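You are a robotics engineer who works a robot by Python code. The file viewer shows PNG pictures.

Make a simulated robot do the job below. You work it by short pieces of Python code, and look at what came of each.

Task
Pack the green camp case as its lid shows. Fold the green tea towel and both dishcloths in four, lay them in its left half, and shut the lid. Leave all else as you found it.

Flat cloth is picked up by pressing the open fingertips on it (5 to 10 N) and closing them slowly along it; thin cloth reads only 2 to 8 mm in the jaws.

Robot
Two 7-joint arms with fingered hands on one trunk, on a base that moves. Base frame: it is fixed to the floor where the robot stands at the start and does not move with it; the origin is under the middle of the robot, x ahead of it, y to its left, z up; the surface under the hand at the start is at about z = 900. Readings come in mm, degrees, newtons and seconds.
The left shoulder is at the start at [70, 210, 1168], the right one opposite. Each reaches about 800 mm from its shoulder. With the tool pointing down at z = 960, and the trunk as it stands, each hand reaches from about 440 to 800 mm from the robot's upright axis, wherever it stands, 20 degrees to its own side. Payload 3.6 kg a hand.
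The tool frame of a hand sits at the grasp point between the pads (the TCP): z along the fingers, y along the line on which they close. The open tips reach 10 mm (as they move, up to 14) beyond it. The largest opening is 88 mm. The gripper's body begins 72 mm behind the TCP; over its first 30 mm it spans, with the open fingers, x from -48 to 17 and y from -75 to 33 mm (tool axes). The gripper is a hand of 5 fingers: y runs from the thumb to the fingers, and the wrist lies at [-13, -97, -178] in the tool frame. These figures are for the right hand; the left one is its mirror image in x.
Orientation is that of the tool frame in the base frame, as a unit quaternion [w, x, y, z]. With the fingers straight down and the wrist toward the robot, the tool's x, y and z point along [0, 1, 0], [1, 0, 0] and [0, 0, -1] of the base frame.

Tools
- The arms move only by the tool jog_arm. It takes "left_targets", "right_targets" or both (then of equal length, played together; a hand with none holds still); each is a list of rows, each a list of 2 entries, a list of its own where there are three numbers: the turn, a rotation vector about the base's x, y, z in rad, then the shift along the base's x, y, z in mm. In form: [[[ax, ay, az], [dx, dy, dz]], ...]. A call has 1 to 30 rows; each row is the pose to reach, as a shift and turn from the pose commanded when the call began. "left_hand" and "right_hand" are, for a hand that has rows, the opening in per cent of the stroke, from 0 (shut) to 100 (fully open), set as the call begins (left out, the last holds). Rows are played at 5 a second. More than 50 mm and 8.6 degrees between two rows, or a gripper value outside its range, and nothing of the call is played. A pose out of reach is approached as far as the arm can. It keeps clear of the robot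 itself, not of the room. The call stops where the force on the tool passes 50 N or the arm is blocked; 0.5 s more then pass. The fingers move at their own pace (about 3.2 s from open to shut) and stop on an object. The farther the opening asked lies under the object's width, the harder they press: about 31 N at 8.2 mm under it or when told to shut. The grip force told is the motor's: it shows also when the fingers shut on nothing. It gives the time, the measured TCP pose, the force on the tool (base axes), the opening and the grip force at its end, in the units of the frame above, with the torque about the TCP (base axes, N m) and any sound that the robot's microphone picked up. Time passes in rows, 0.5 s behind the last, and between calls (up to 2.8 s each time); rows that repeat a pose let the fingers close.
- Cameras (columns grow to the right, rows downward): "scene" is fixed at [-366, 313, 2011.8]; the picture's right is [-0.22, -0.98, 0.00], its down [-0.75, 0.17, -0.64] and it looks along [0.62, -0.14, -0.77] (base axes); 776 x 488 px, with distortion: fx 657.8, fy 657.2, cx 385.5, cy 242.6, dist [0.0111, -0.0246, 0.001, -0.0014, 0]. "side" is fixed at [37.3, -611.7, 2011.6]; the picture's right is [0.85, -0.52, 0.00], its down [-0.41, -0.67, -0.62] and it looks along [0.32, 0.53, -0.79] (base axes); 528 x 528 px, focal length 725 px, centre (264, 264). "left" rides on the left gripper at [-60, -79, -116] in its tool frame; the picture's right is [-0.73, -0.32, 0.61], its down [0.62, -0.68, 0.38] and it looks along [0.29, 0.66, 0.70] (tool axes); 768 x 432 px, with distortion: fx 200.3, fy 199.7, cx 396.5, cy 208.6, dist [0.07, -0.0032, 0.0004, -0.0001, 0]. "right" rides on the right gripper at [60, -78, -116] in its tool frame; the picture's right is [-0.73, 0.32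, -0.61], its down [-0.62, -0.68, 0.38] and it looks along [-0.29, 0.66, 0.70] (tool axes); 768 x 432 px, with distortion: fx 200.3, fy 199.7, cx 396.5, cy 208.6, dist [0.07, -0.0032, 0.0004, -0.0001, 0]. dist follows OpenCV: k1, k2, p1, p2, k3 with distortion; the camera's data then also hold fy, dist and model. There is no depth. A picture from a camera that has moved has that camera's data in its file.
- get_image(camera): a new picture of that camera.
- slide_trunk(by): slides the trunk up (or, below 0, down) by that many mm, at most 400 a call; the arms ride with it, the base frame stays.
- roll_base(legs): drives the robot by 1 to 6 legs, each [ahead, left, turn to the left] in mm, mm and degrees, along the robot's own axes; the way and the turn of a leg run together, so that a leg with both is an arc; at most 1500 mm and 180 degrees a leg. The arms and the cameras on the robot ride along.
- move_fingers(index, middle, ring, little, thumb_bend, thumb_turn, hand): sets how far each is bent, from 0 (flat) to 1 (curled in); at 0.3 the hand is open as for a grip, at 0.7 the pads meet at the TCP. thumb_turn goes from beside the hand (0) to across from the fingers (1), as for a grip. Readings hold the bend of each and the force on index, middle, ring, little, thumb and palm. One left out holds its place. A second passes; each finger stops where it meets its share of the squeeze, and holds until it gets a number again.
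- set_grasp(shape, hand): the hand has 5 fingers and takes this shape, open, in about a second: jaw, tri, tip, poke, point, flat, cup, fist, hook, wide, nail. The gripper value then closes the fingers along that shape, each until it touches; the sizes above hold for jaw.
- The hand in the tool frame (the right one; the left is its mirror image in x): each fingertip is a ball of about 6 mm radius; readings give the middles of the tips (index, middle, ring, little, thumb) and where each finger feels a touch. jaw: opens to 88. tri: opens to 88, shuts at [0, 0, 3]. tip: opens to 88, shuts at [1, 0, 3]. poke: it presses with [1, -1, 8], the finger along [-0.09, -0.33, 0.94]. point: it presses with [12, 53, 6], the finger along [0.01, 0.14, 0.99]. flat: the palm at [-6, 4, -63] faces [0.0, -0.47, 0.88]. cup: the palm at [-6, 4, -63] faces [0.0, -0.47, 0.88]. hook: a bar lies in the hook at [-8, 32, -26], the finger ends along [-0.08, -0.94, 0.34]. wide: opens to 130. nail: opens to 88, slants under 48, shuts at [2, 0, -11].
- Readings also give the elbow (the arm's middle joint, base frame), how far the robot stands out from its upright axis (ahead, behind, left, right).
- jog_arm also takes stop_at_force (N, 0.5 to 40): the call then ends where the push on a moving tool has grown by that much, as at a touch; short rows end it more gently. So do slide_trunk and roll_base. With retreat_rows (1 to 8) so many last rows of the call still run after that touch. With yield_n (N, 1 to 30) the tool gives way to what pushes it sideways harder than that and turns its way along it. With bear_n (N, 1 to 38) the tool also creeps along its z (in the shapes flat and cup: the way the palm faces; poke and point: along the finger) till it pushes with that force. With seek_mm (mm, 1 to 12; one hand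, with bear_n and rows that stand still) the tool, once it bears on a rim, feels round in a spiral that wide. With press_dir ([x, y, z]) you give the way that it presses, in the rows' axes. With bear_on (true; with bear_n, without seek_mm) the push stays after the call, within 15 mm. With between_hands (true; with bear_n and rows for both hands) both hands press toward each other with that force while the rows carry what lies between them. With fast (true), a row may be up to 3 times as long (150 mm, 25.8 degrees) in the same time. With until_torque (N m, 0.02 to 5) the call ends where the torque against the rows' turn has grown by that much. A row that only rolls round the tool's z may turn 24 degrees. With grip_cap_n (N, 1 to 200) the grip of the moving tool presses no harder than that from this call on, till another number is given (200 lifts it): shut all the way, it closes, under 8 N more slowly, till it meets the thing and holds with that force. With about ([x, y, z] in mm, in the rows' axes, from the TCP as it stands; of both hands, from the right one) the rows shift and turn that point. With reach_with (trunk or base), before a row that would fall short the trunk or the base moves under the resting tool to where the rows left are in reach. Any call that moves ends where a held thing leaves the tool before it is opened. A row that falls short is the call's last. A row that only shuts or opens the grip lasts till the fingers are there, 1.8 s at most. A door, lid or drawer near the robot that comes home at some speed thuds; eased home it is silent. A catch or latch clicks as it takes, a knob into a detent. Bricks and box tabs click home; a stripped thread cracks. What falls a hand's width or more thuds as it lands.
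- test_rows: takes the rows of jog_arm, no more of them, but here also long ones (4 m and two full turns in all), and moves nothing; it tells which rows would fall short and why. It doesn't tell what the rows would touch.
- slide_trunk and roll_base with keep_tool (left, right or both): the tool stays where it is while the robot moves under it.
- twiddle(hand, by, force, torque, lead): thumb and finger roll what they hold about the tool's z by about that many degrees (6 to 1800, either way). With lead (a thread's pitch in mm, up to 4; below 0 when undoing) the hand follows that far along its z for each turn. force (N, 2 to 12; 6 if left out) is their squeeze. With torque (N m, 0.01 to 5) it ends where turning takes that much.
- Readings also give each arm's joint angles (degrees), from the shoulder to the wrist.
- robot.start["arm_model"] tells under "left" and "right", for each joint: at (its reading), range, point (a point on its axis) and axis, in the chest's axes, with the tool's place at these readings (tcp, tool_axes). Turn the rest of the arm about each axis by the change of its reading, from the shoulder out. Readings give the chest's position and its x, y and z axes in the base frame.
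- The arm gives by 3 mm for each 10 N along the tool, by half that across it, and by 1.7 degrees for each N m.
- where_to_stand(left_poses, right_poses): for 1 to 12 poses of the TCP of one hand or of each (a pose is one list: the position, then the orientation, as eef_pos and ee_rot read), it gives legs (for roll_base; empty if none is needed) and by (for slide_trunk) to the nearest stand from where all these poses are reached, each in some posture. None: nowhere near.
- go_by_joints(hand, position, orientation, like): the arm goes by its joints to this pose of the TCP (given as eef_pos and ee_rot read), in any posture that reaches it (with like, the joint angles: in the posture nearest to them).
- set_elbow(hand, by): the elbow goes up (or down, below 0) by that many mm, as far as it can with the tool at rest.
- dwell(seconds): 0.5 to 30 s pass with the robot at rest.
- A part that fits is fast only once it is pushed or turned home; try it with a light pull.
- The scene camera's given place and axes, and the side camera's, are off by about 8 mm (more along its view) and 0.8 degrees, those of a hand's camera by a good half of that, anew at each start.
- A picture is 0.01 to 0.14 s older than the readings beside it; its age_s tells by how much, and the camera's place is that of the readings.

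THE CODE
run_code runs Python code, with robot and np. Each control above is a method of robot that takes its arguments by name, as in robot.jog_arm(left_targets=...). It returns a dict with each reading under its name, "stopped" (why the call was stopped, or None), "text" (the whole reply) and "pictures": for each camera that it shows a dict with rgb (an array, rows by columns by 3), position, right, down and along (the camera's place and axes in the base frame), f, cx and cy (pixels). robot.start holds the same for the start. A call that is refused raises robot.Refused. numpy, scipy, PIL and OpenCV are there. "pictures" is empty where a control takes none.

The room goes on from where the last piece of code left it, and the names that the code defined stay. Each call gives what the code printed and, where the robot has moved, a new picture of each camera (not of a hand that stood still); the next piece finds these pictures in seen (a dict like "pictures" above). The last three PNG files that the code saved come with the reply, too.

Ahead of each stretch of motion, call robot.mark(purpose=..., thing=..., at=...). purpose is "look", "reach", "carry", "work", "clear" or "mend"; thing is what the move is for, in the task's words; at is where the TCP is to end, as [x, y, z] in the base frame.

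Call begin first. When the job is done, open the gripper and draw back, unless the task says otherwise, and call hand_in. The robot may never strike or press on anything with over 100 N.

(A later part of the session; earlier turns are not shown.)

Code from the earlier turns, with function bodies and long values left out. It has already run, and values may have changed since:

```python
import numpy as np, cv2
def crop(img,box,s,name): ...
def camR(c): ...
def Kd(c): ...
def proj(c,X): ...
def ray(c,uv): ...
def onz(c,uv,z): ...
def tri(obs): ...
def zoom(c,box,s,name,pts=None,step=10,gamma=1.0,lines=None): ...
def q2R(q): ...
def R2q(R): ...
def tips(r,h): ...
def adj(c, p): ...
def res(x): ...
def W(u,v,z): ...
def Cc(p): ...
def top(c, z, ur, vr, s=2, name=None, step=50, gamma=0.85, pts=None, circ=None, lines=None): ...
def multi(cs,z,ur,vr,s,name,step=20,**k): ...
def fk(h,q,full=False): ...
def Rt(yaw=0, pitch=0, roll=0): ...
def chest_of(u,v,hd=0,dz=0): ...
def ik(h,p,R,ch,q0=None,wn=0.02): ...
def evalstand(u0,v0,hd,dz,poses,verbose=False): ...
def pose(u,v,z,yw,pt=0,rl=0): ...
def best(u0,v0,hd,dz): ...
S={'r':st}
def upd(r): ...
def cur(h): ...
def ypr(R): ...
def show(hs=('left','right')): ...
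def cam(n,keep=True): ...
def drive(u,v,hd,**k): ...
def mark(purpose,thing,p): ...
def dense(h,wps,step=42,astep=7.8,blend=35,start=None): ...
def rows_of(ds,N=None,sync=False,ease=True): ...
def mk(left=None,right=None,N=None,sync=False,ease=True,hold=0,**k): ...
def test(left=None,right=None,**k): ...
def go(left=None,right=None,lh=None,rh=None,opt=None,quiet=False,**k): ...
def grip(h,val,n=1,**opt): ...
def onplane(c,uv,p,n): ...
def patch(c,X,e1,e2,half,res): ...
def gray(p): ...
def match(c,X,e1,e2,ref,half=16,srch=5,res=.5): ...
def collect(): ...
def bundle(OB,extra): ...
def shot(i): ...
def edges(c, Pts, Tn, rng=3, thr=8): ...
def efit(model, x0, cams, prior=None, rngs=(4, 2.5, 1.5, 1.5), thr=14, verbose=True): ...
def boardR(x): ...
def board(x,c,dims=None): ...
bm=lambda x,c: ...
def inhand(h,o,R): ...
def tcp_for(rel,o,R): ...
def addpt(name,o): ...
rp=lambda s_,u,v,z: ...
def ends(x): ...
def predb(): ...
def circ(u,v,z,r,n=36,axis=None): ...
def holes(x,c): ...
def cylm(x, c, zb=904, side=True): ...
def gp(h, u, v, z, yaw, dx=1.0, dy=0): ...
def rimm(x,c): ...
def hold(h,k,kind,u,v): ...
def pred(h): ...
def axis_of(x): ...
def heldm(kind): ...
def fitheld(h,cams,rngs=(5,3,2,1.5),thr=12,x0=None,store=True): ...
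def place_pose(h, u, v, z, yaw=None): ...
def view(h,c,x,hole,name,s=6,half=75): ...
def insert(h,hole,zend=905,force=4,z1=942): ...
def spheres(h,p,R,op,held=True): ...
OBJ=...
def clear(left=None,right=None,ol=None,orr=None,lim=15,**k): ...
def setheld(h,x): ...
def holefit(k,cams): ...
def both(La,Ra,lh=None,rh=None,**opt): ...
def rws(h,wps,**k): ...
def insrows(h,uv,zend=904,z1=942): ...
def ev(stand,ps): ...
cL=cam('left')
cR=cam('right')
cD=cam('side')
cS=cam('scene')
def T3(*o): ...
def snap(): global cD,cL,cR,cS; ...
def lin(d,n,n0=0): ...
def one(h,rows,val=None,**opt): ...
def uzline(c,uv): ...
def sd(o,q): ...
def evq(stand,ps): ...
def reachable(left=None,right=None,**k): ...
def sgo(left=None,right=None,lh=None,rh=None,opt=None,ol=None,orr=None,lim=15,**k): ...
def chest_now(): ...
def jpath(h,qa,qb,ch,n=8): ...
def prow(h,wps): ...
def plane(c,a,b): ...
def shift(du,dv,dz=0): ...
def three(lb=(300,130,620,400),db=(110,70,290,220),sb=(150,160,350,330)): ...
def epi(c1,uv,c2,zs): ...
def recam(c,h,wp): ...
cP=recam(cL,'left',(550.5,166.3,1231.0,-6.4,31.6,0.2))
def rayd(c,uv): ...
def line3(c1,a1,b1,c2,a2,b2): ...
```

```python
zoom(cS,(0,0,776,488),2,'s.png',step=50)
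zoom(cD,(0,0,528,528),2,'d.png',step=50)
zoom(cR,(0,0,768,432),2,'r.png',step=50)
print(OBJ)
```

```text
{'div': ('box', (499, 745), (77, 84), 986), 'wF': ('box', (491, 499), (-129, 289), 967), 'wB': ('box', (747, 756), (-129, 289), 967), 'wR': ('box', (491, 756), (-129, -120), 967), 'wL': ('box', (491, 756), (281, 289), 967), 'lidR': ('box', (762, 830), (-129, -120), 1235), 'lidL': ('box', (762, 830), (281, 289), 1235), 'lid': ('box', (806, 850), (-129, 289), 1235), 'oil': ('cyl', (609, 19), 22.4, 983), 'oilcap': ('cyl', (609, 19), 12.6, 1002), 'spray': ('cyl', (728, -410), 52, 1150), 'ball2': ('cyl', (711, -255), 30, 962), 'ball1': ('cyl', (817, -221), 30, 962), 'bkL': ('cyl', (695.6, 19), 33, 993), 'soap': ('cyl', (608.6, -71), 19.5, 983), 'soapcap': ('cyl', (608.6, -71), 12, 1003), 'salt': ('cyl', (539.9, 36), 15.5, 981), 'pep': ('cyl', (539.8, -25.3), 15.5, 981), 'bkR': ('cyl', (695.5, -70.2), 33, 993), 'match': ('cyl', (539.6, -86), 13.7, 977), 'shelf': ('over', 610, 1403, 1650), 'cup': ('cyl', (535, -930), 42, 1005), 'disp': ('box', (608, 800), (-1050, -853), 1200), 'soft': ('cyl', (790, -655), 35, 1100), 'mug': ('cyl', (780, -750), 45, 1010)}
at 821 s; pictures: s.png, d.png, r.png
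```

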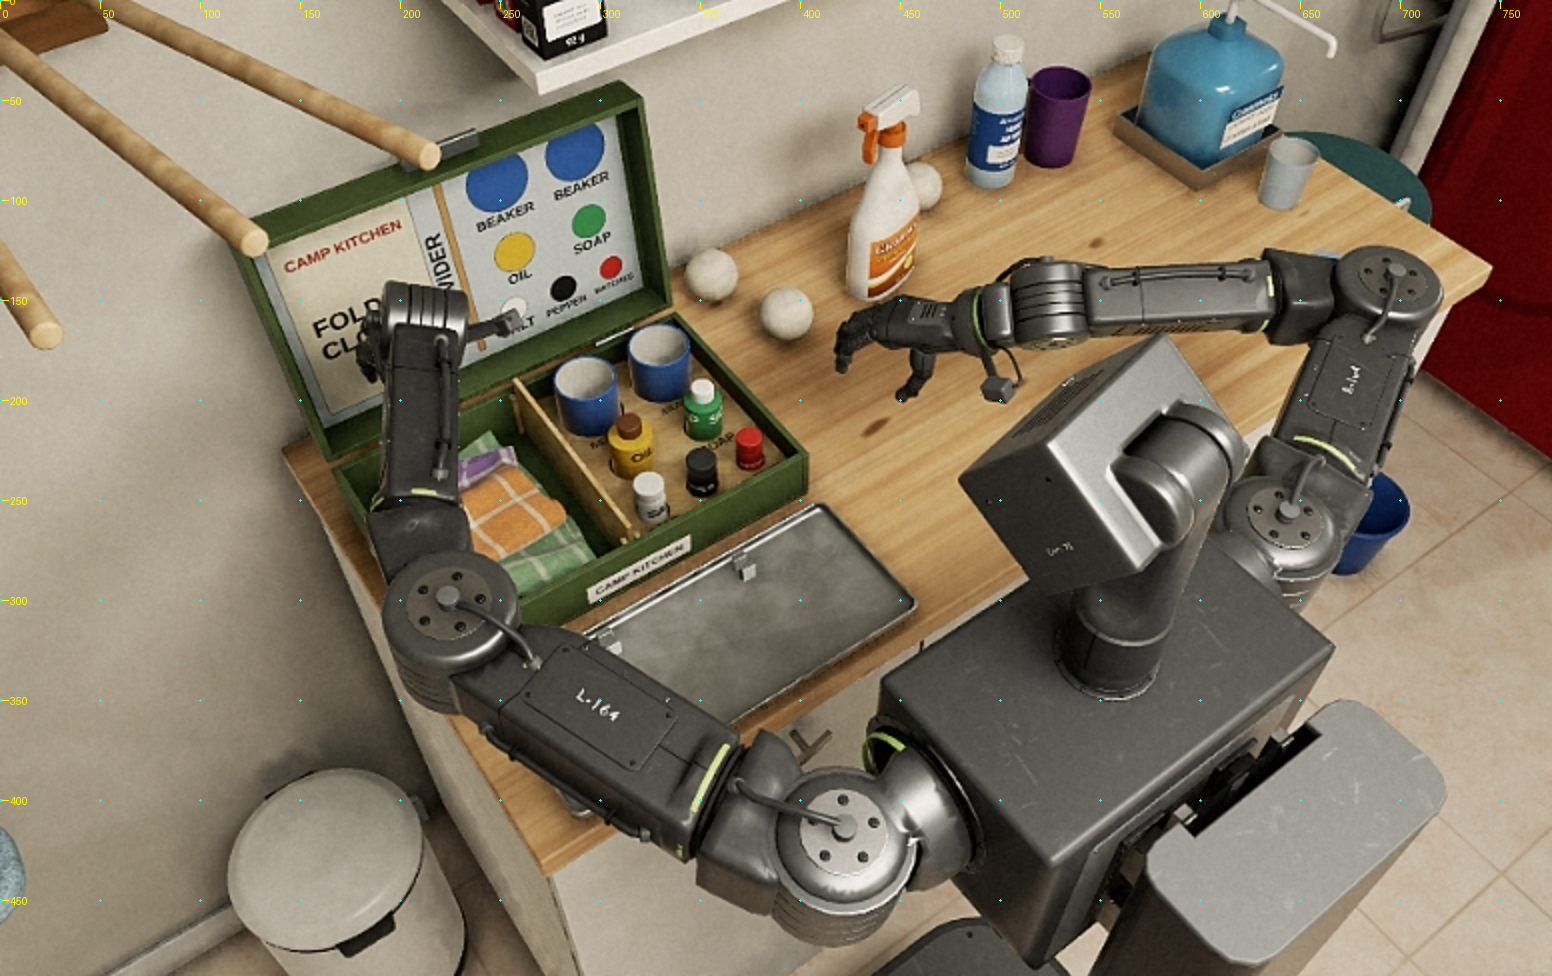

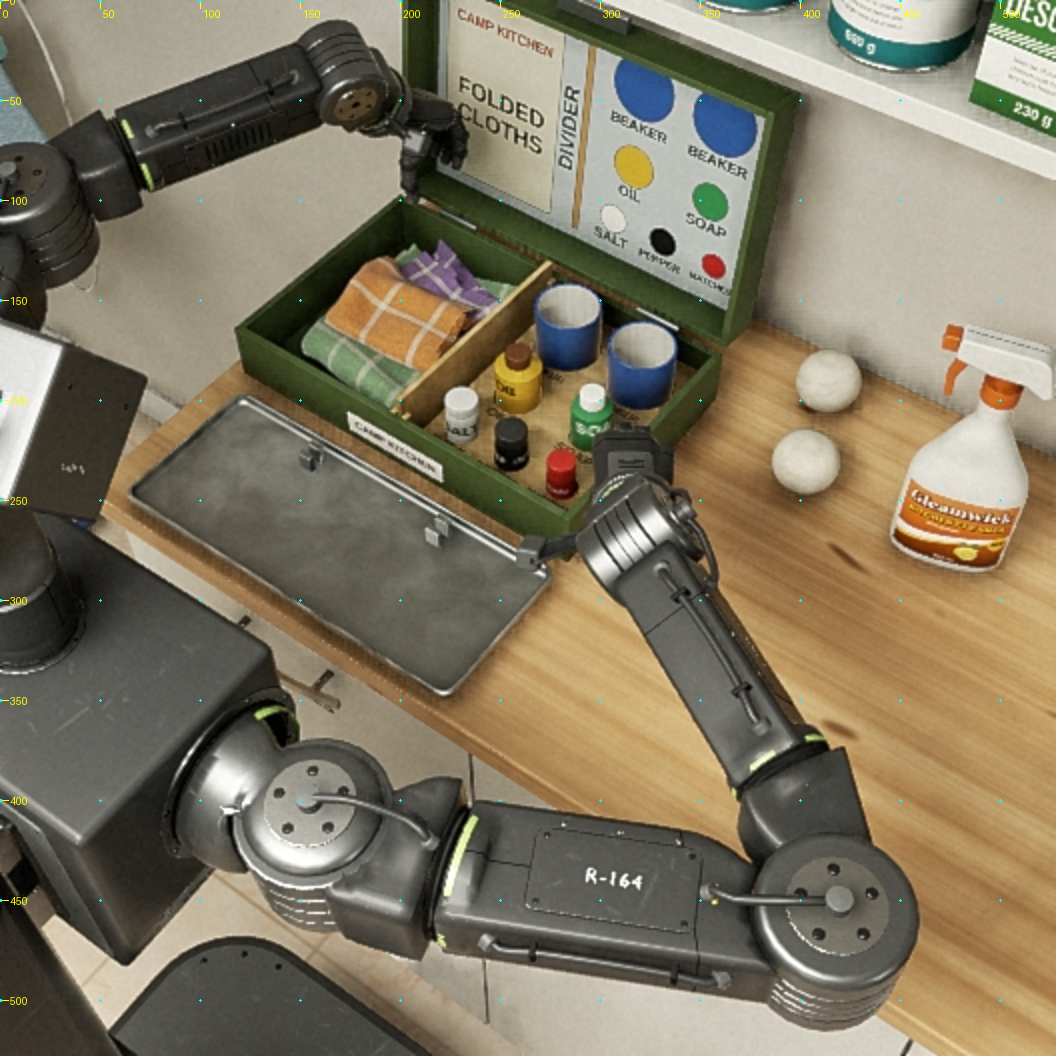

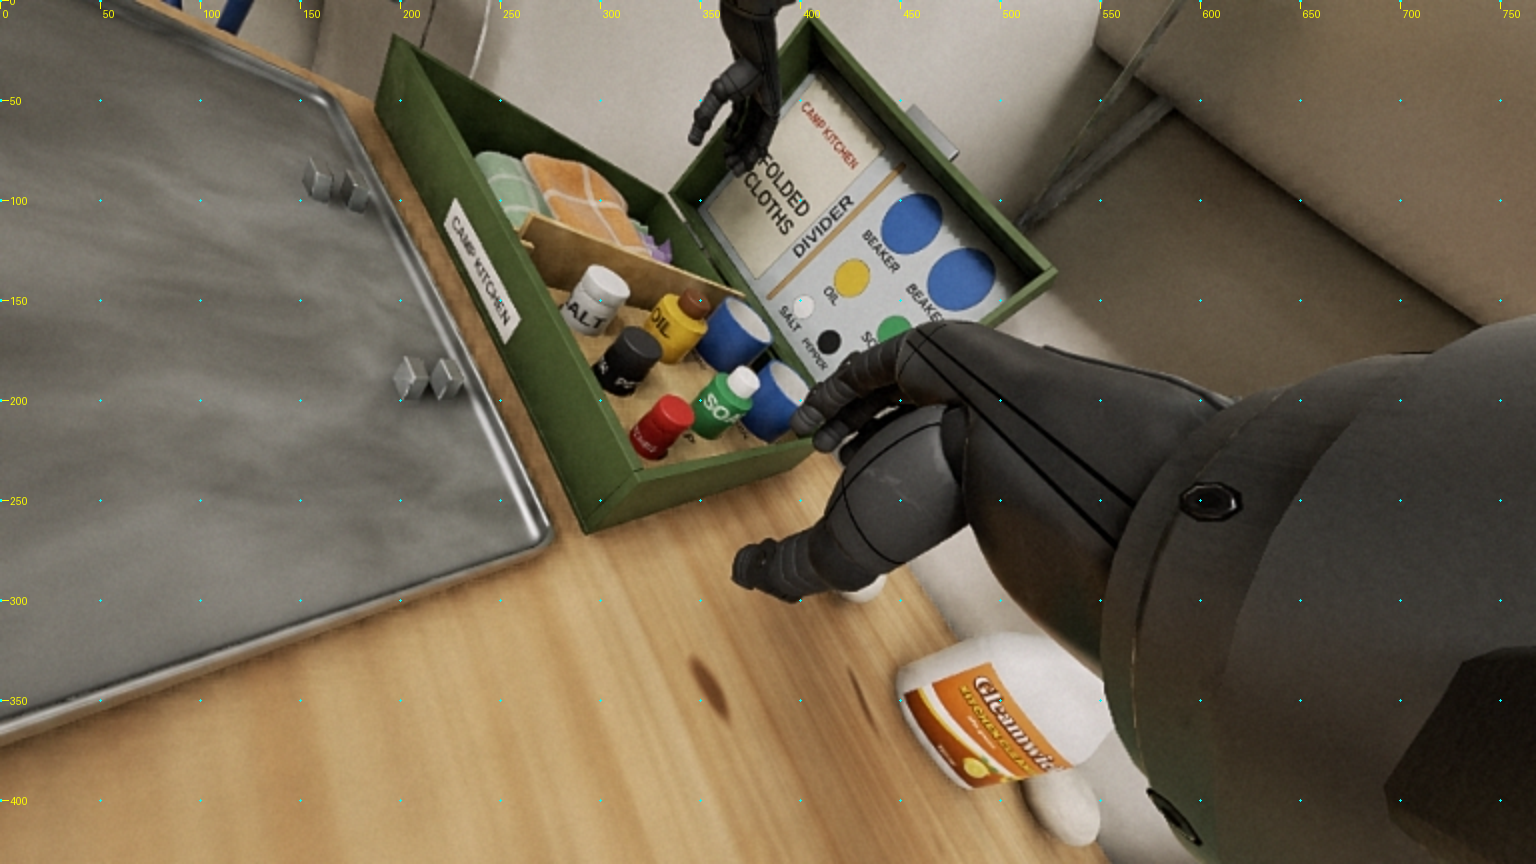

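```python
Hu,Hz=758.5,969.5
def lid2c(a,b,th):
    t=np.radians(th); return np.array([Hu-a*np.cos(t)+b*np.sin(t),Hz+a*np.sin(t)+b*np.cos(t)])
def c2lid(u,z,th):
    t=np.radians(th); d=np.array([u-Hu,z-Hz]); return np.array([d@[-np.cos(t),np.sin(t)],d@[np.sin(t),np.cos(t)]])
def arcwp(th,p,v=92,yaw=-8,a=279,b=25):
    u,z=lid2c(a,b,th); return (round(u,1),v,round(z,1),yaw,p,0)
appr=[(692,165,1150,-3,12,0),(716,118,1238,-7,22,0),(762,94,1252,-8,23,0),(785,92,1243,-8,23,0),(784,92,1223,-8,23,0)]
def tst(wps,h='left'):
    t=robot.test_rows(**{h+'_targets':prow(h,wps)})['text']; print(t[:900]); print('--')
tst(appr)
arc=[(731,92,1247,-8,19,0)]+[arcwp(th,p) for th,p in((70,24),(60,32),(50,40),(40,48),(30,55),(20,60),(10,63),(0,65))]
print(arc)
tst(appr+arc)
```

```text
left hand would fall short: row 4, 5 (row 4: the arm is stretched; short by 19.0 mm and 0.0 degrees; the last pose is in reach with the trunk moved by 50.0 mm; with reach_with the robot looks for a place from which the rows are in reach)
left fingertips at the last pose, as now bent (base frame): [[718.0, 389.0, 1233.0], [715.0, 402.0, 1233.0], [711.0, 416.0, 1236.0], [705.0, 428.0, 1246.0], [661.0, 379.0, 1208.0]]
--
[(731, 92, 1247, -8, 19, 0), (np.float64(686.6), 92, np.float64(1240.2), -8, 24, 0), (np.float64(640.7), 92, np.float64(1223.6), -8, 32, 0), (np.float64(598.3), 92, np.float64(1199.3), -8, 40, 0), (np.float64(560.8), 92, np.float64(1168.0), -8, 48, 0), (np.float64(529.4), 92, np.float64(1130.7), -8, 55, 0), (np.float64(504.9), 92, np.float64(1088.4), -8, 60, 0), (np.float64(488.1), 92, np.float64(1042.6), -8, 63, 0), (np.float64(479.5), 92, np.float64(994.5), -8, 65, 0)]
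left hand would fall short: row 4, 5 (row 4: the arm is stretched; short by 19.0 mm and 0.0 degrees; another posture of the arm reaches the last pose; with reach_with the robot looks for a place from which the rows are in reach)
left fingertips at the last pose, as now bent (base frame): [[424.0, 268.0, 1022.0], [420.0, 282.0, 1022.0], [415.0, 295.0, 1024.0], [403.0, 305.0, 1029.0], [397.0, 266.0, 965.0]]
--
at 821 s; pictures: scene, side
```

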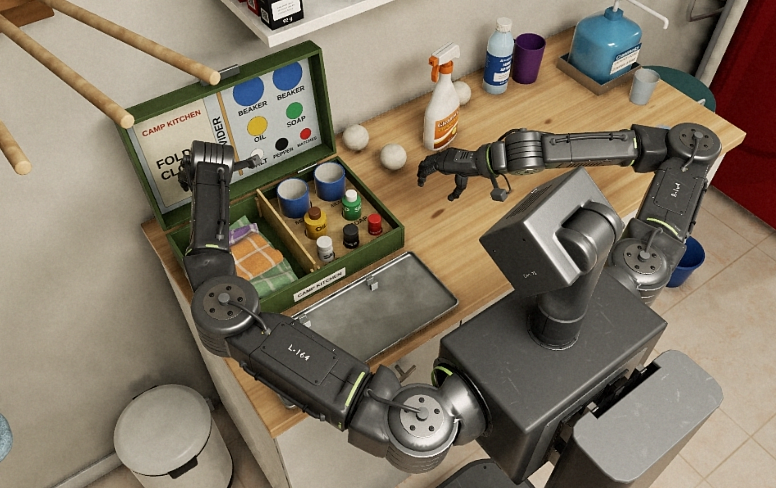

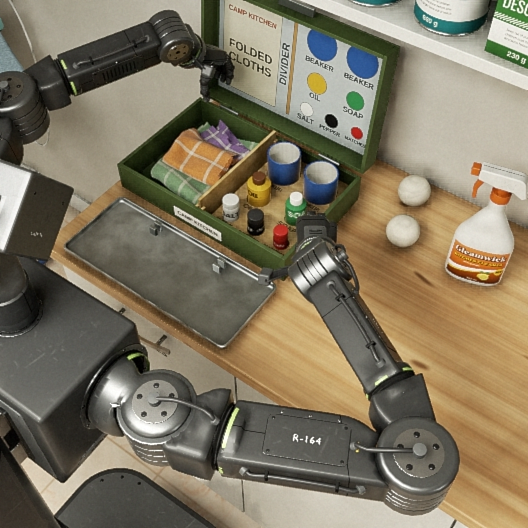

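```python
def sh(wps,dz): return [(w[0],w[1],w[2]-dz)+tuple(w[3:]) for w in wps]
for dz in (80,120,160):
    print('trunk',dz)
    a=[(700,165,1075+dz,-3,12,0)]+appr[1:]
    t=robot.test_rows(left_targets=prow('left',sh(a+arc,dz)))['text'].split('\n')[0]; print(t[:500])
for p in (22,25,28,31):
  for u in (775,780,785):
    t=robot.test_rows(left_targets=prow('left',appr[:2]+[(u-20,92,1245,-8,p,0),(u,92,1235,-8,p,0),(u,92,1220,-8,p,0)]))['text'].split('\n')[0]; print(p,u,t[:130])
```

```text
trunk 80
every row is in reach
trunk 120
every row is in reach
trunk 160
every row is in reach
22 775 left hand would fall short: row 4 (row 4: the arm is stretched; short by 8.0 mm and 0.0 degrees; another posture of the arm reache
22 780 left hand would fall short: row 4, 5 (row 4: the arm is stretched; short by 15.0 mm and 0.0 degrees; the last pose is in reach wit
22 785 left hand would fall short: row 4, 5 (row 4: the arm is stretched; short by 21.0 mm and 0.0 degrees; the last pose is in reach wit
25 775 every row is in reach
25 780 every row is in reach
25 785 left hand would fall short: row 4, 5 (row 4: the arm is stretched; short by 9.0 mm and 0.0 degrees; the last pose is in reach with
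28 775 every row is in reach
28 780 every row is in reach
28 785 every row is in reach
31 775 every row is in reach
31 780 every row is in reach
31 785 every row is in reach
at 821 s; pictures: scene, side
```

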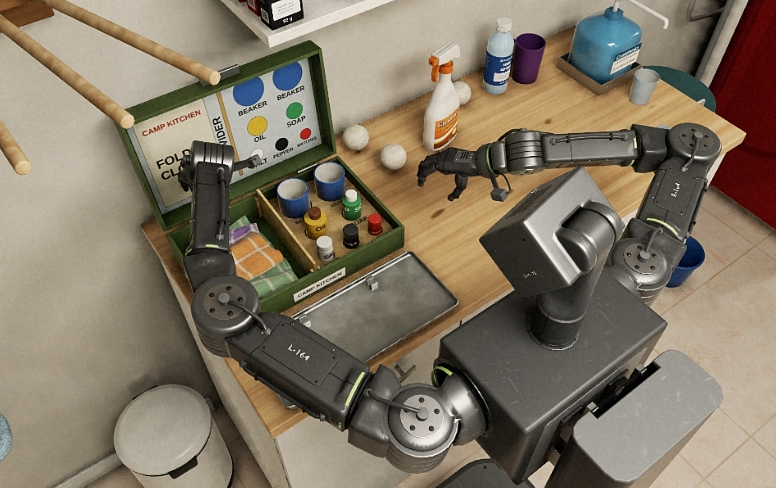

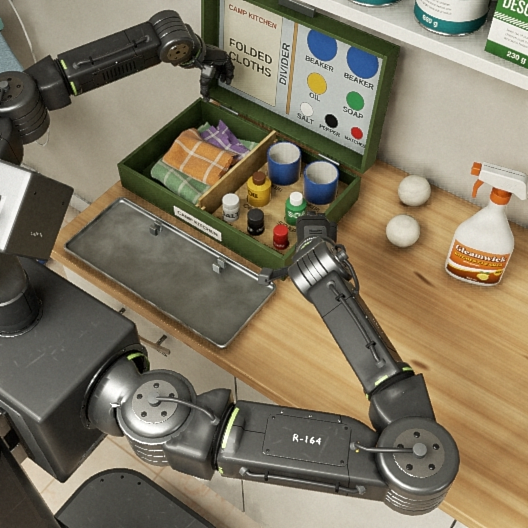

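```python
zoom(cR,(480,0,700,170),6,'r.png',step=10,gamma=0.6)
zoom(cL,(0,0,768,432),2,'l.png',step=50,gamma=0.7)
zoom(cS,(170,0,380,110),7,'s.png',step=10,gamma=0.8)
print(Cc(cR['position']),Cc(cL['position']))
T3((cS,(5,430)),(cD,(15,50)))
```

```text
[ 332.4 -201.  1148.5] [ 609.6  124.8 1192.6]
[ 546.5  672.2 1004.4] [29.4, 21.8]
at 821 s; pictures: r.png, l.png, s.png
```

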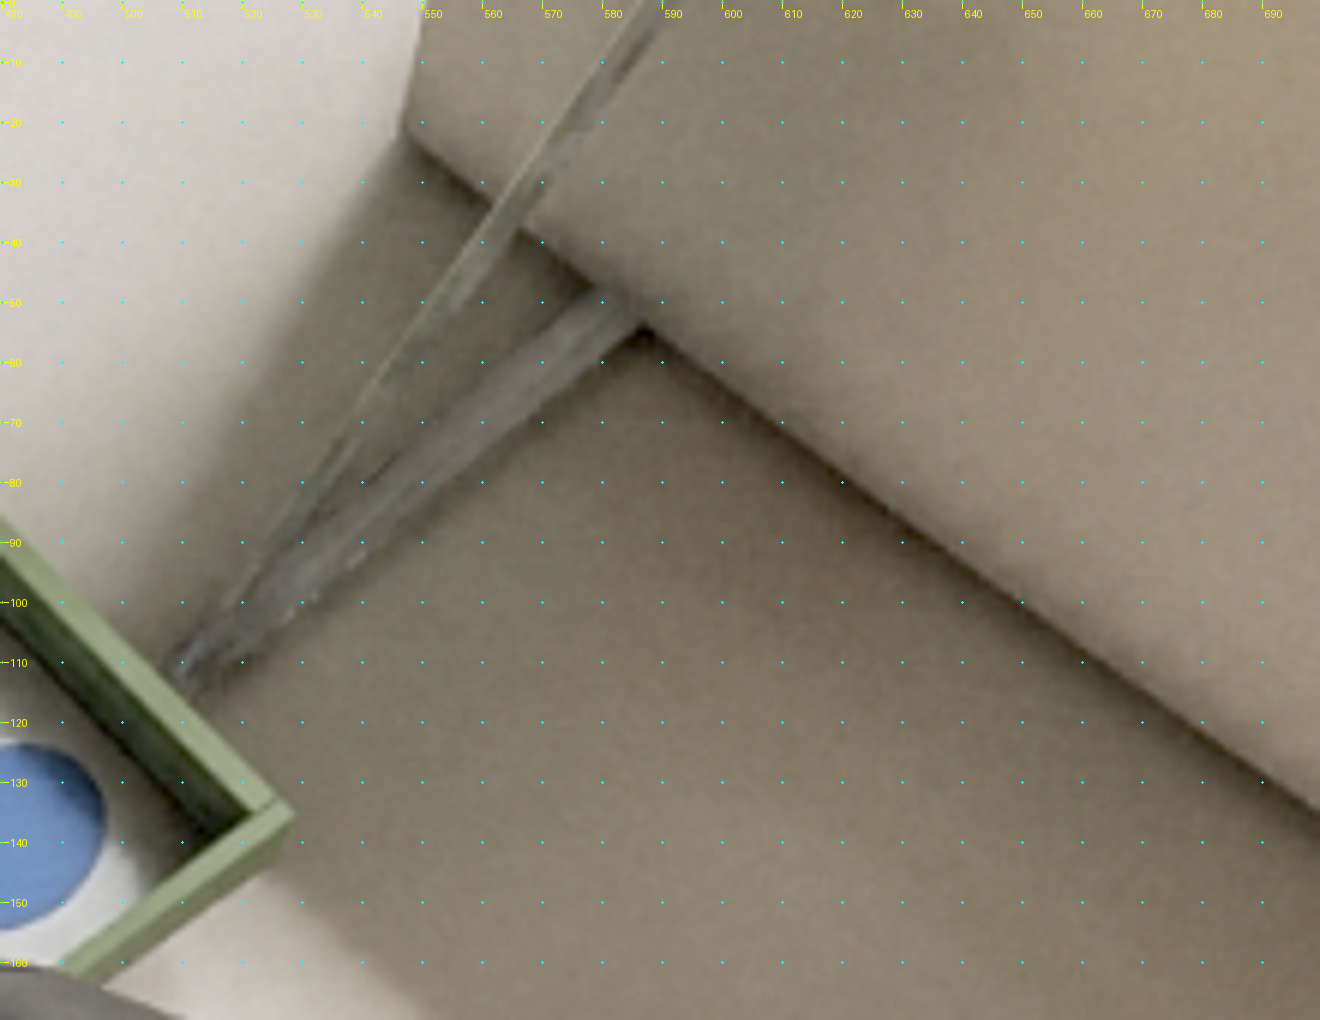

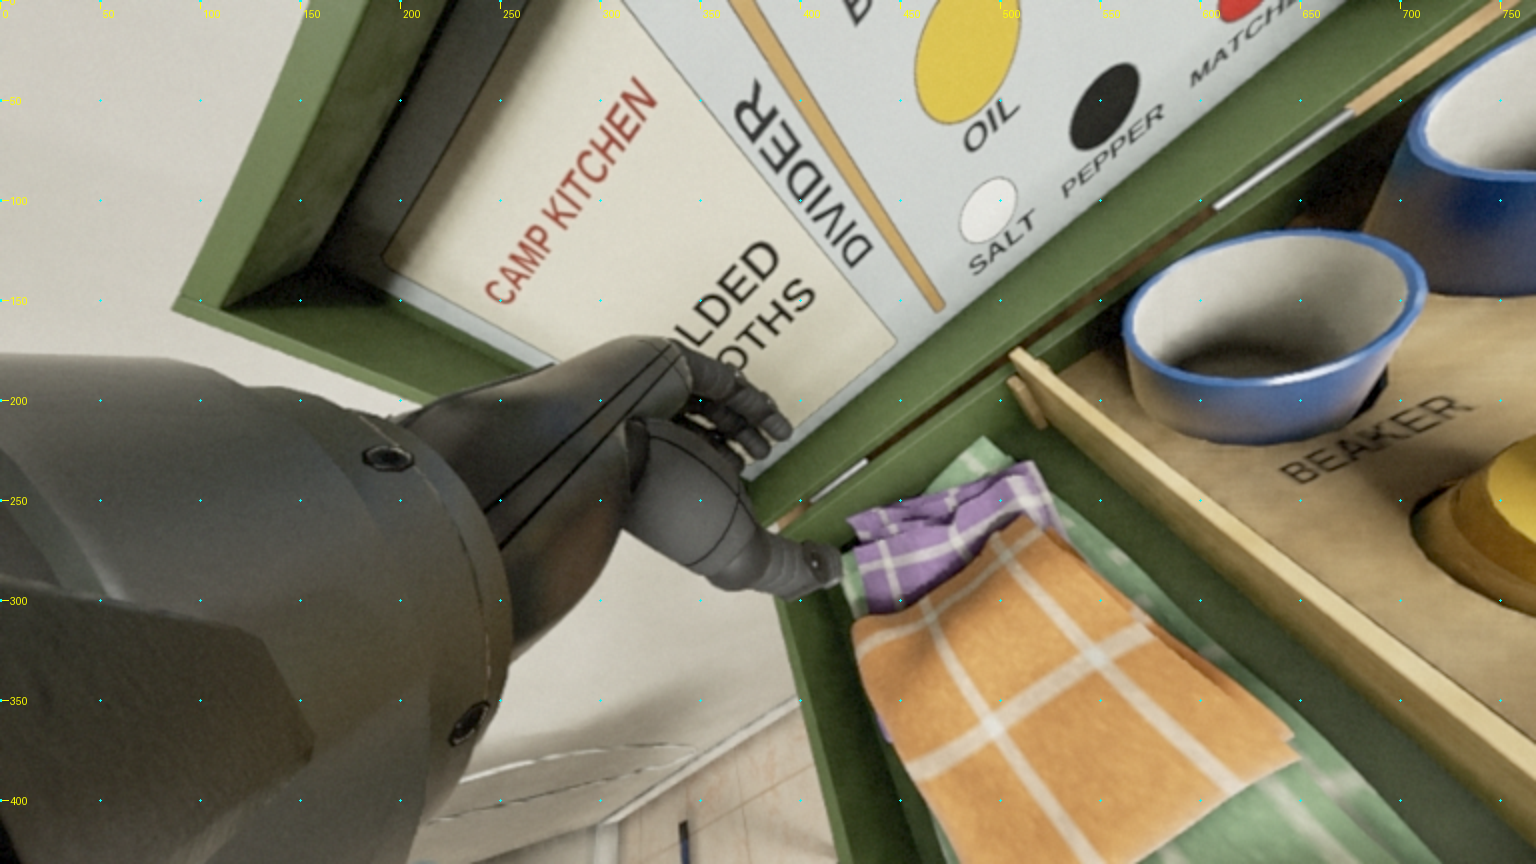

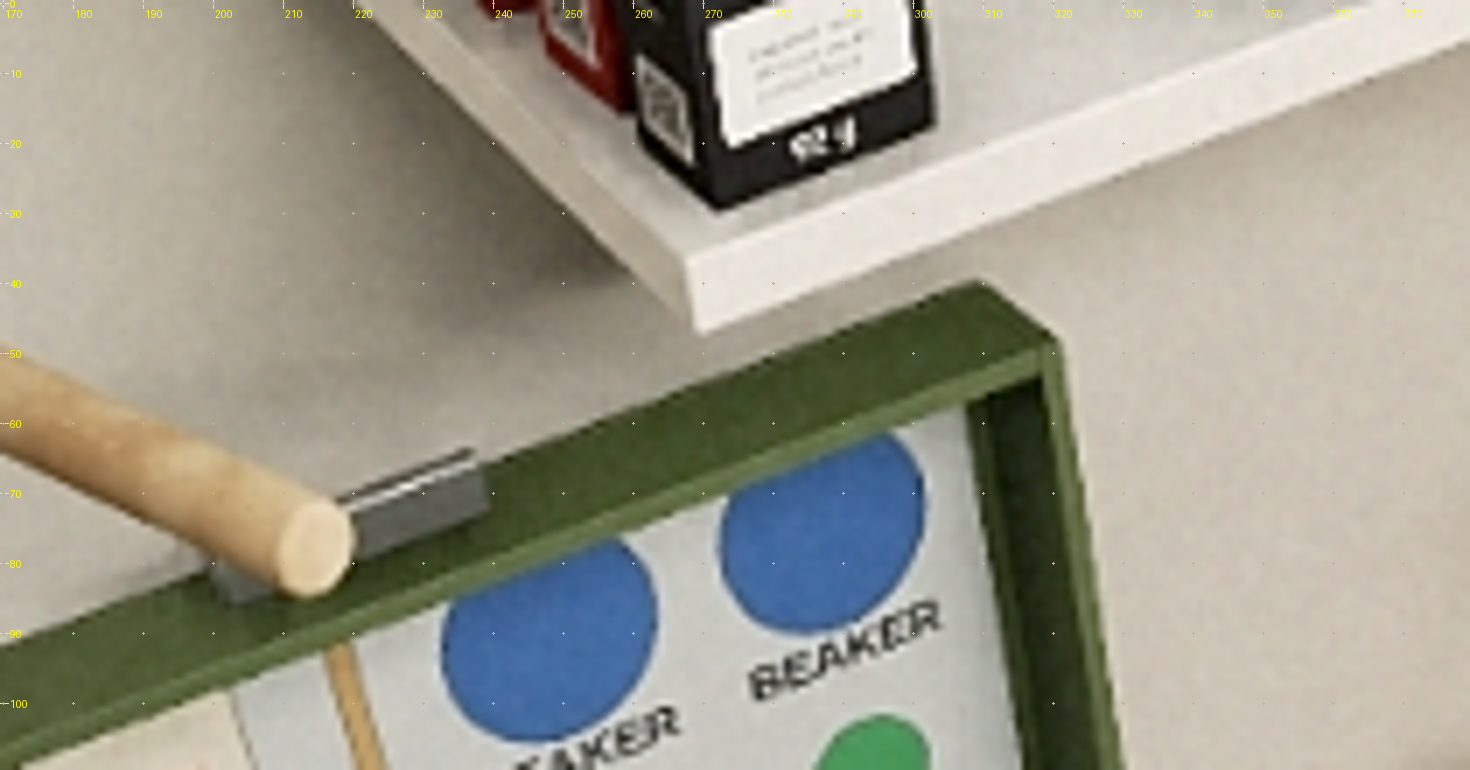

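```python
P=Cc(onz(cR,np.array([(546.5,22),(583,50),(700,139)],float),1407)); print(P.round(0))
def onv(c,uv,v0):
    d=Cc(ray(c,np.array(uv,float))); p=Cc(c['position']); return p+d*((v0-p[1])/d[:,1])[:,None]
print(onv(cR,[(508,112),(540,66),(565,33),(588,1)],P[1,1]).round(0))
r=S['r']
print(np.round(r['left_fingertips'],1), r.get('left_finger_bends'), [k for k in r if k.startswith('left')])
```

```text
[[ 908.   61. 1407.]
 [ 905.  -39. 1407.]
 [ 912. -286. 1407.]]
[[ 892.  -39. 1256.]
 [ 801.  -39. 1315.]
 [ 765.  -39. 1346.]
 [ 735.  -39. 1366.]]
[[ -4.6  31.    2.3]
 [  8.8  31.1   2.8]
 [ 22.3  31.1  -0.4]
 [ 35.8  33.4  -9.7]
 [ -0.6 -31.9   3.5]] None ['left_eef_pos', 'left_ee_rot', 'left_force', 'left_ft_torque', 'left_opening', 'left_gripper_force', 'left_shape', 'left_bend', 'left_finger forces', 'left_fingertips', 'left_joint angles', 'left_elbow', "left joints allow a turn about the tool's z of", 'left_touch', 'left_mean force', 'left hand out of reach, approached as far as the arm can']
at 821 s; pictures: none, as the robot has not moved
```

```python
OBJ['shelf']=('over',610,1403,1650)
SH=OBJ.pop('shelf')
def shelfclear(wps,op=88):
    out=[]
    for w in wps:
        s_=spheres('left',W(*w[:3]),Rt(*w[3:6]),op); q=s_[:,:3]
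        d=np.linalg.norm(np.c_[np.maximum(610-q[:,0],0),np.maximum(q[:,1]-62,0),np.maximum(1403-q[:,2],0)],axis=1)-s_[:,3]
        out.append((round(d.min()),int(d.argmin())))
    return out
hov=[(716,135,1236,-6,19,0),(758,103,1250,-8,23,0),(784,100,1242,-8,23,0)]
print(shelfclear(hov+[(749.5,100,1246.5,-8,7,0),(745,100,1247,-8,8,0)]))
mark('reach','lid of the green camp case',hov[-1])
upd(robot.slide_trunk(by=120)); show()
sgo(left=hov,lh=100,ol=88,step=25)
```

```text
[(55, 15), (35, 14), (35, 14), (17, 15), (18, 15)]
t 823.1 stopped None base [-21.7 -23.6] 1.0 chest z 1298.2 []
  left [ 702.1  189.1 1194. ] [-0.   2.3  0.1] F [-0.8 -0.7  0.2] T [0.09, -0.1, 0.06] open 49.9 grip 0.1 ff [0.1, 0.1, 0.0, 0.0, 0.0, 0.1] q [99.0, 29.0, -94.0, 57.0, 77.0, -60.0, 32.0] elb [ 323.  311. 1342.]
  right [ 463.7 -182.3 1187.5] [34.8 20.6 -0.1] F [-1.4  0.  -0.5] T [0.06, -0.18, -0.13] open 53.4 grip 0.0 ff [0.1, 0.0, 0.0, 0.1, 0.0, 0.0] q [97.0, 73.0, -93.0, 133.0, 60.0, -42.0, 41.0] elb [ 174. -520. 1312.]
8 rows; hands apart 258 {}
every row is in reach
t 826.0 stopped None base [-21.7 -23.6] 1.0 chest z 1298.1 []
  left [ 783.1  100.3 1243.1] [-7.9 22.8 -0.2] F [-0.3 -1.5 -1.1] T [0.11, -0.16, 0.17] open 82.3 grip 0.0 ff [0.1, 0.1, 0.0, 0.0, 0.0, 0.1] q [97.0, 13.0, -88.0, 38.0, 70.0, -40.0, 26.0] elb [ 349.  229. 1335.]
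at 826 s; pictures: scene, right, left, side
```

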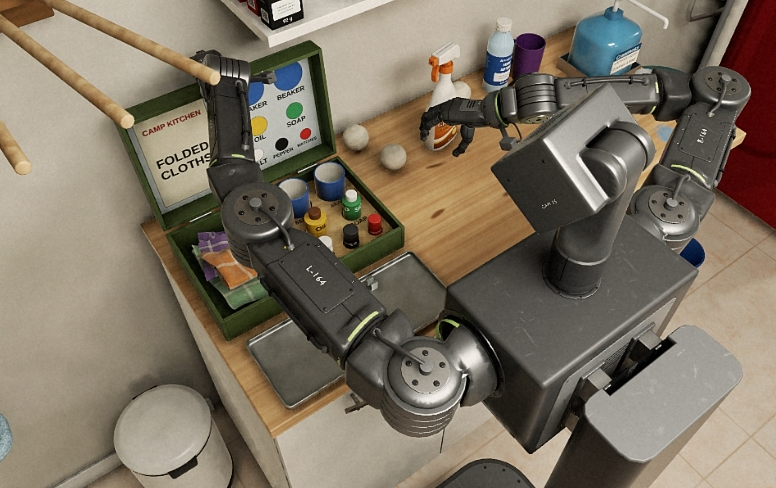

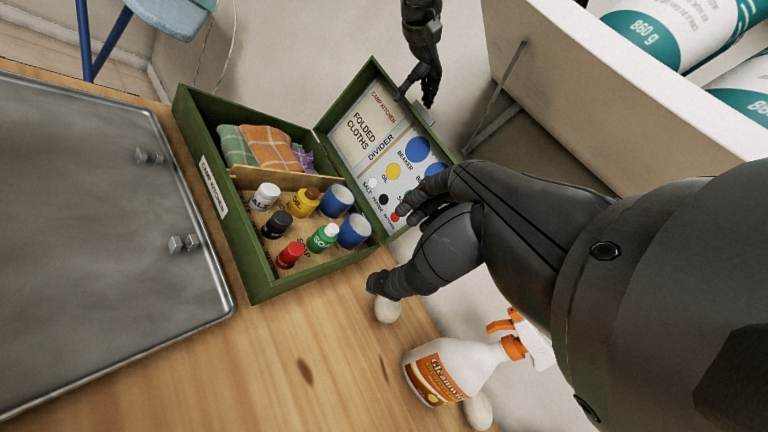

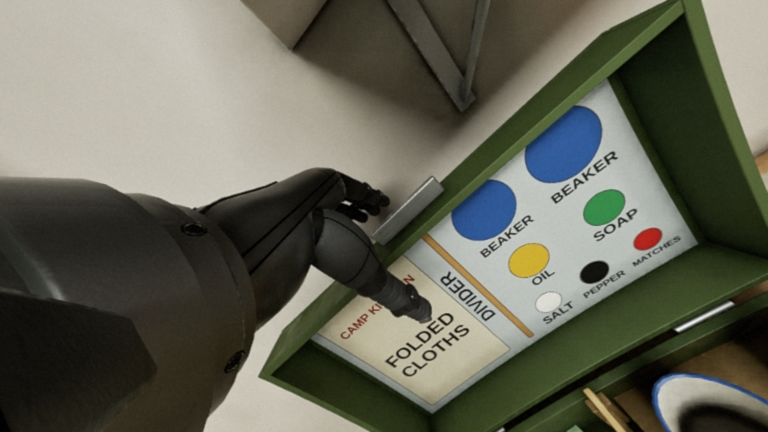

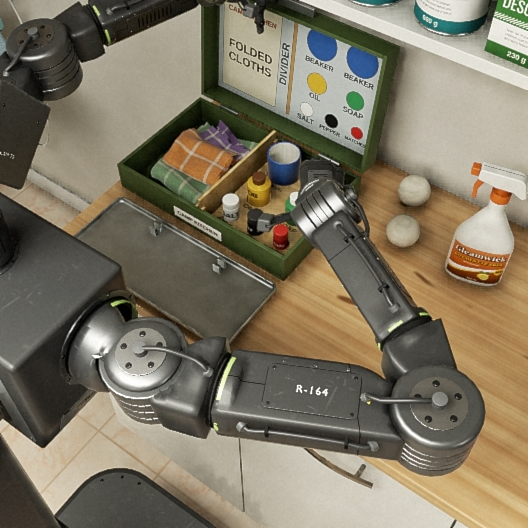

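```python
snap()
print(Cc(tips(S['r'],'left')).round(1))
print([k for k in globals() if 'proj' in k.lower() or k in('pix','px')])
def lidlines(c,th):
    L=[]
    def P3(a,b,v): u,z=lid2c(a,b,th); return W(u,v,z)
    def seg(*pp,n=8):
        pts=[]
        for p,q in zip(pp[:-1],pp[1:]):
            for t in np.linspace(0,1,n): pts.append(P3(*(np.array(p)*(1-t)+np.array(q)*t)))
        return [tuple(x) for x in proj(c,np.array(pts))]
    L.append(seg((267,22,41),(281,22,41),(281,22,120),(267,22,120),(267,22,41)))
    L.append(seg((281,22,41),(281,28.5,41),(281,28.5,120)))
    L.append(seg((0,0,-129),(267,0,-129),(267,0,289),(0,0,289),n=25))
    L.append(seg((267,0,-129),(267,48,-129),(267,48,289),(267,0,289),n=25))
    return L
zoom(cL,(330,140,500,290),7,'l.png',step=10,gamma=0.7,lines=lidlines(cL,96.5),pts=proj(cL,tips(S['r'],'left')))
zoom(cR,(360,30,480,170),8,'r.png',step=10,gamma=0.7,lines=lidlines(cR,96.5),pts=proj(cR,tips(S['r'],'left')))
zoom(cL,(330,140,500,290),7,'l2.png',step=10,gamma=0.7)
```

```text
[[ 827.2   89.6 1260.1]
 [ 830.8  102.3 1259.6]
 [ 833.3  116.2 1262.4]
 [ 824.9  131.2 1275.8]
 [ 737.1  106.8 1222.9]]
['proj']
at 826 s; pictures: l.png, r.png, l2.png
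```

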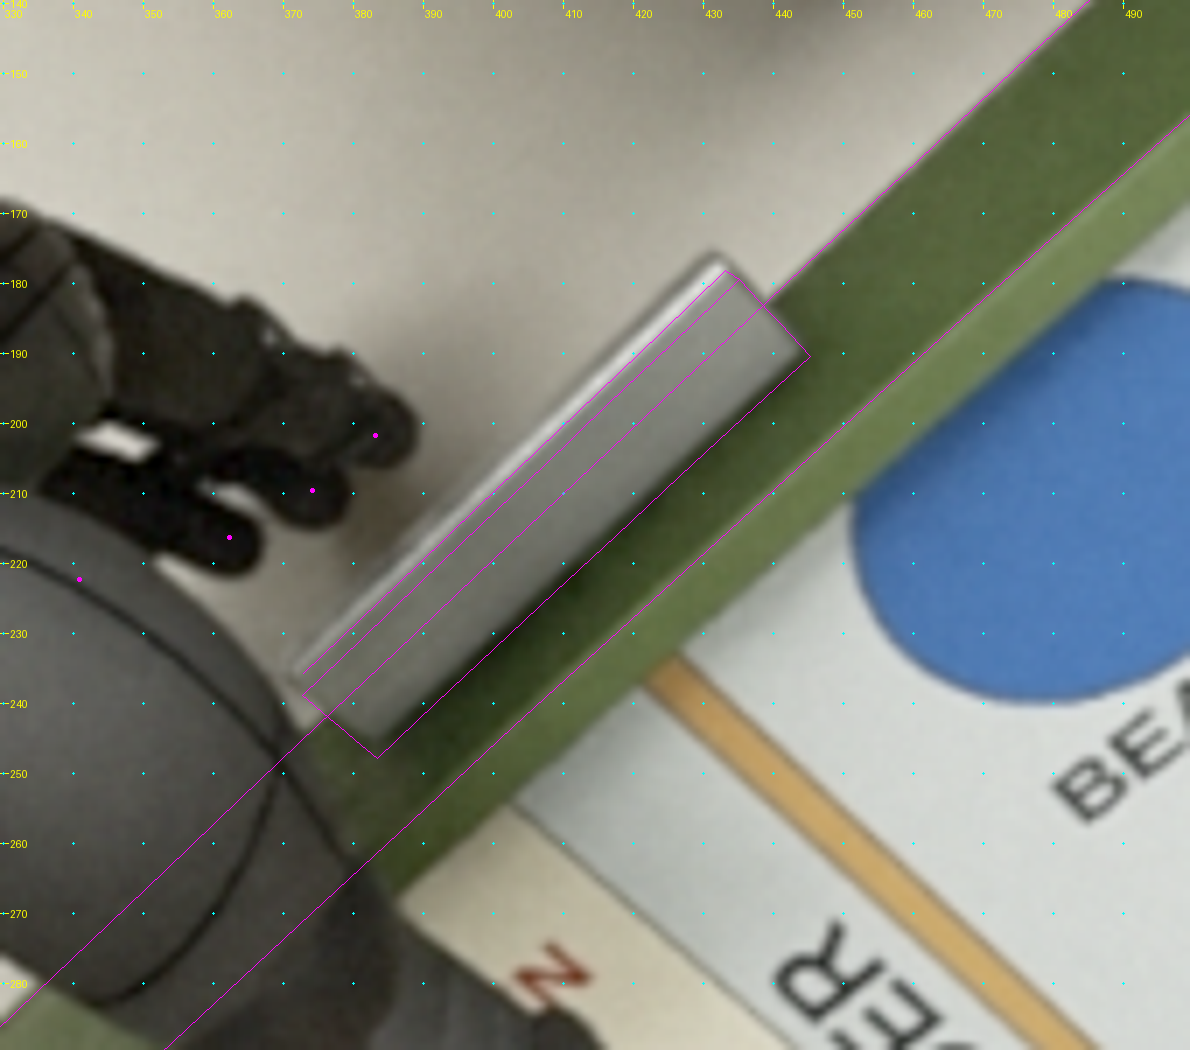

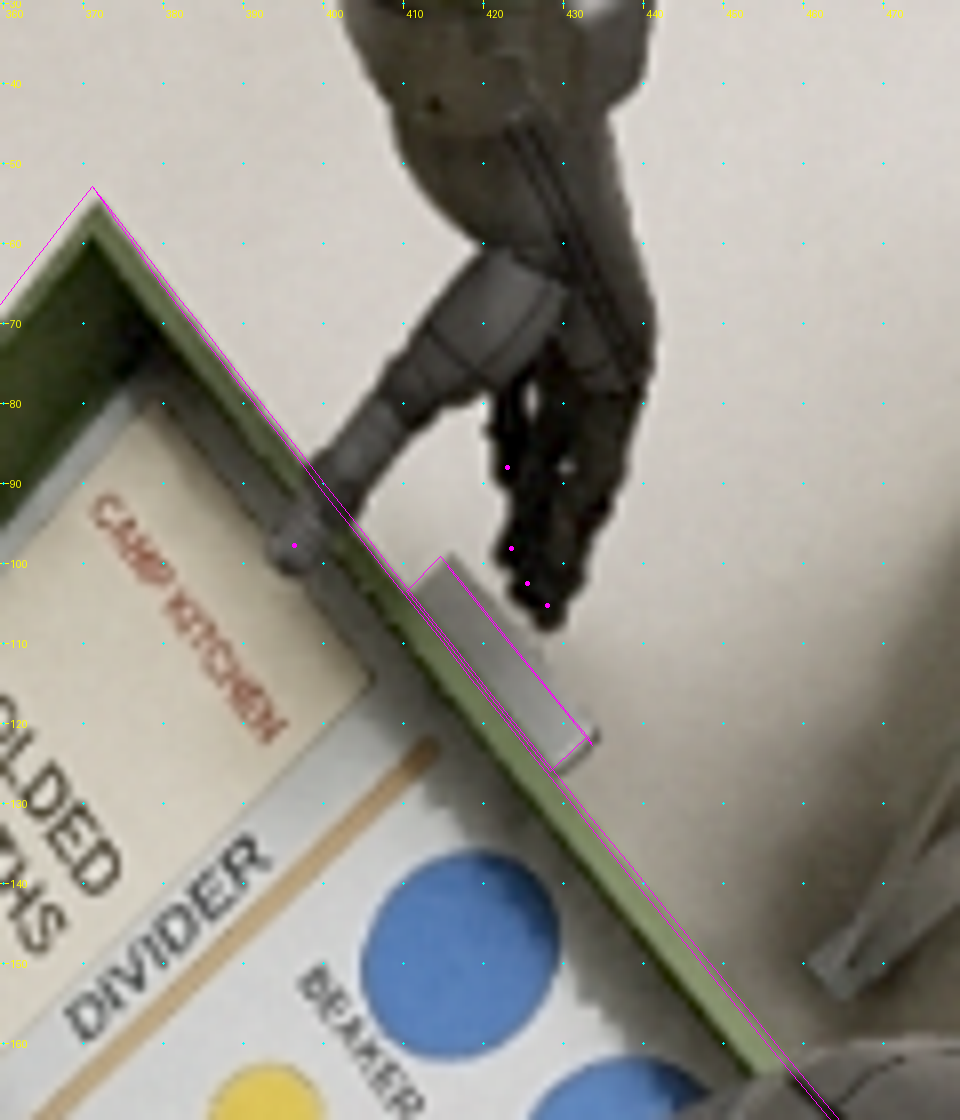

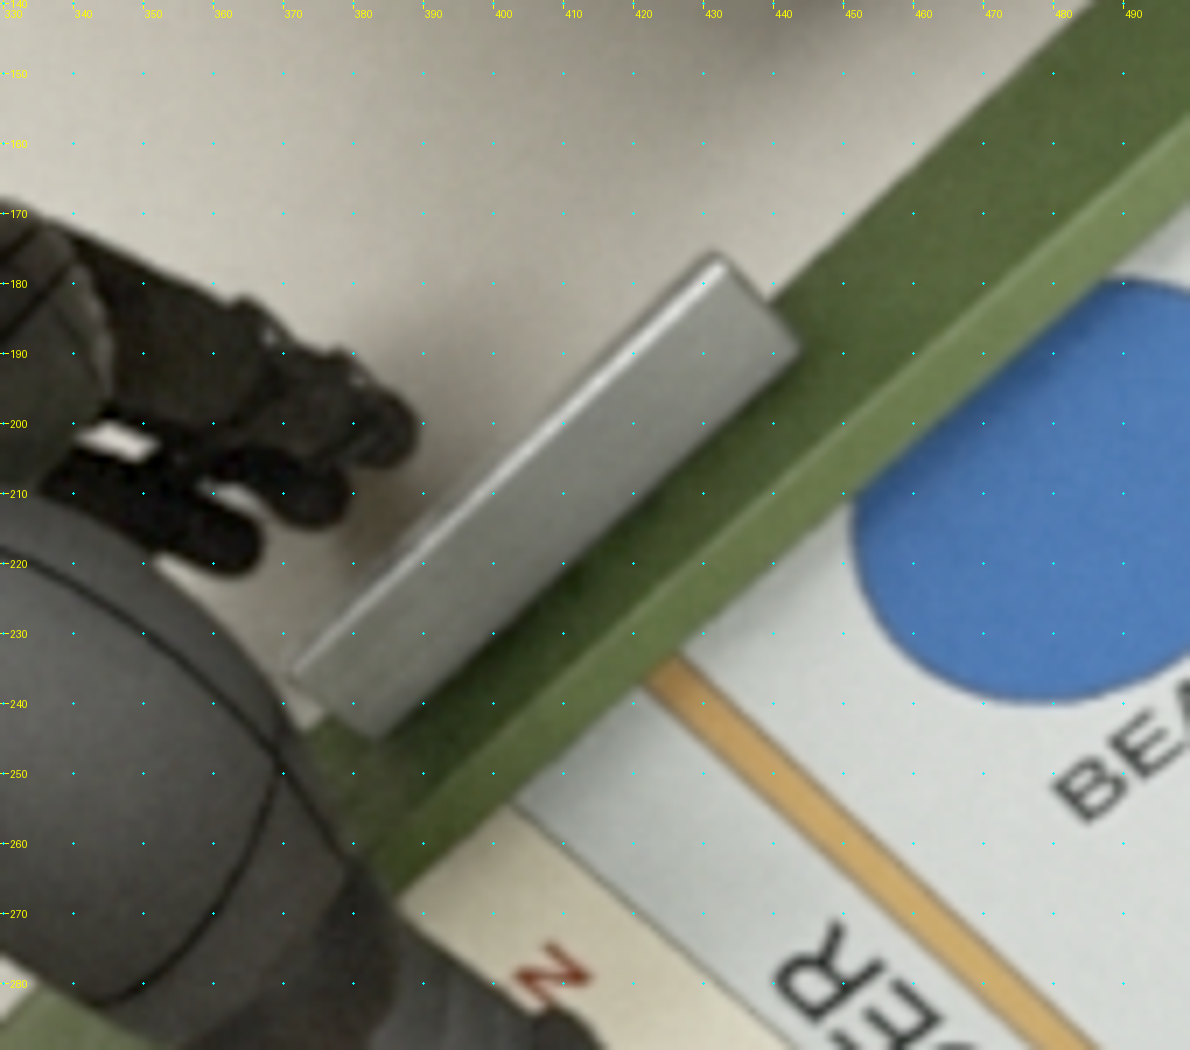

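```python
def tipwp(tip,a,b,th,p,v=100,yaw=-8):
    u,z=lid2c(a,b,th); d=Cc(Rt(yaw,p,0)@np.array(tip,float)); return (round(u-d[0],1),v,round(z-d[2],1),yaw,p,0)
IDX=np.array(S['r']['left_fingertips'][0]); print(IDX)
wp=[(786.5,100,1234,-8,23,0),(786.5,100,1224.5,-8,23,0)]+[tipwp(IDX,276.5,36,th,p) for th,p in((96.5,22),(95,20),(93.5,18),(92,16),(90.5,14),(89,12),(87.5,10.5),(86,9),(85,8))]
print(wp, shelfclear(wp))
print(robot.test_rows(left_targets=prow('left',wp))['text'].split('\n')[0])
mark('work','lid of the green camp case',wp[-1])
r=one('left',prow('left',wp),stop_at_force=8)
print(r['left_touch'])
```

```text
[-4.5 48.2  1.8]
[(786.5, 100, 1234, -8, 23, 0), (786.5, 100, 1224.5, -8, 23, 0), (np.float64(781.3), 100, np.float64(1223.8), -8, 22, 0), (np.float64(773.6), 100, np.float64(1227.0), -8, 20, 0), (np.float64(766.0), 100, np.float64(1230.1), -8, 18, 0), (np.float64(758.4), 100, np.float64(1233.0), -8, 16, 0), (np.float64(750.8), 100, np.float64(1235.8), -8, 14, 0), (np.float64(743.2), 100, np.float64(1238.3), -8, 12, 0), (np.float64(735.8), 100, np.float64(1240.3), -8, 10.5, 0), (np.float64(728.3), 100, np.float64(1242.1), -8, 9, 0), (np.float64(723.4), 100, np.float64(1243.2), -8, 8, 0)] [(39, 14), (44, 14), (42, 14), (37, 14), (33, 14), (29, 14), (26, 14), (24, 14), (23, 14), (22, 14), (22, 14)]
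every row is in reach
t 830.0 stopped None base [-21.7 -23.6] 1.0 chest z 1297.9 []
  left [ 722.5  100.3 1243.6] [-8.2  8.1  0.4] F [ 0.3 -0.8 -0.2] T [0.11, 0.01, 0.06] open 79.2 grip 0.0 ff [0.0, 0.0, 0.0, 0.0, 0.1, 0.0] q [101.0, 18.0, -90.0, 50.0, 76.0, -58.0, 27.0] elb [ 340.  254. 1356.]
  right [ 463.7 -183.2 1188.2] [34.8 20.5 -0. ] F [-1.  -0.2  0.2] T [0.01, -0.07, -0.07] open 53.4 grip 0.0 ff [0.0, 0.0, 0.0, 0.1, 0.0, 0.0] q [97.0, 73.0, -93.0, 133.0, 61.0, -42.0, 41.0] elb [ 174. -520. 1312.]
Traceback (most recent call last):
  File "code362", line 9, in <module>
    print(r['left_touch'])
          ~^^^^^^^^^^^^^^
KeyError: 'left_touch'
at 830 s; pictures: scene, left, side
```

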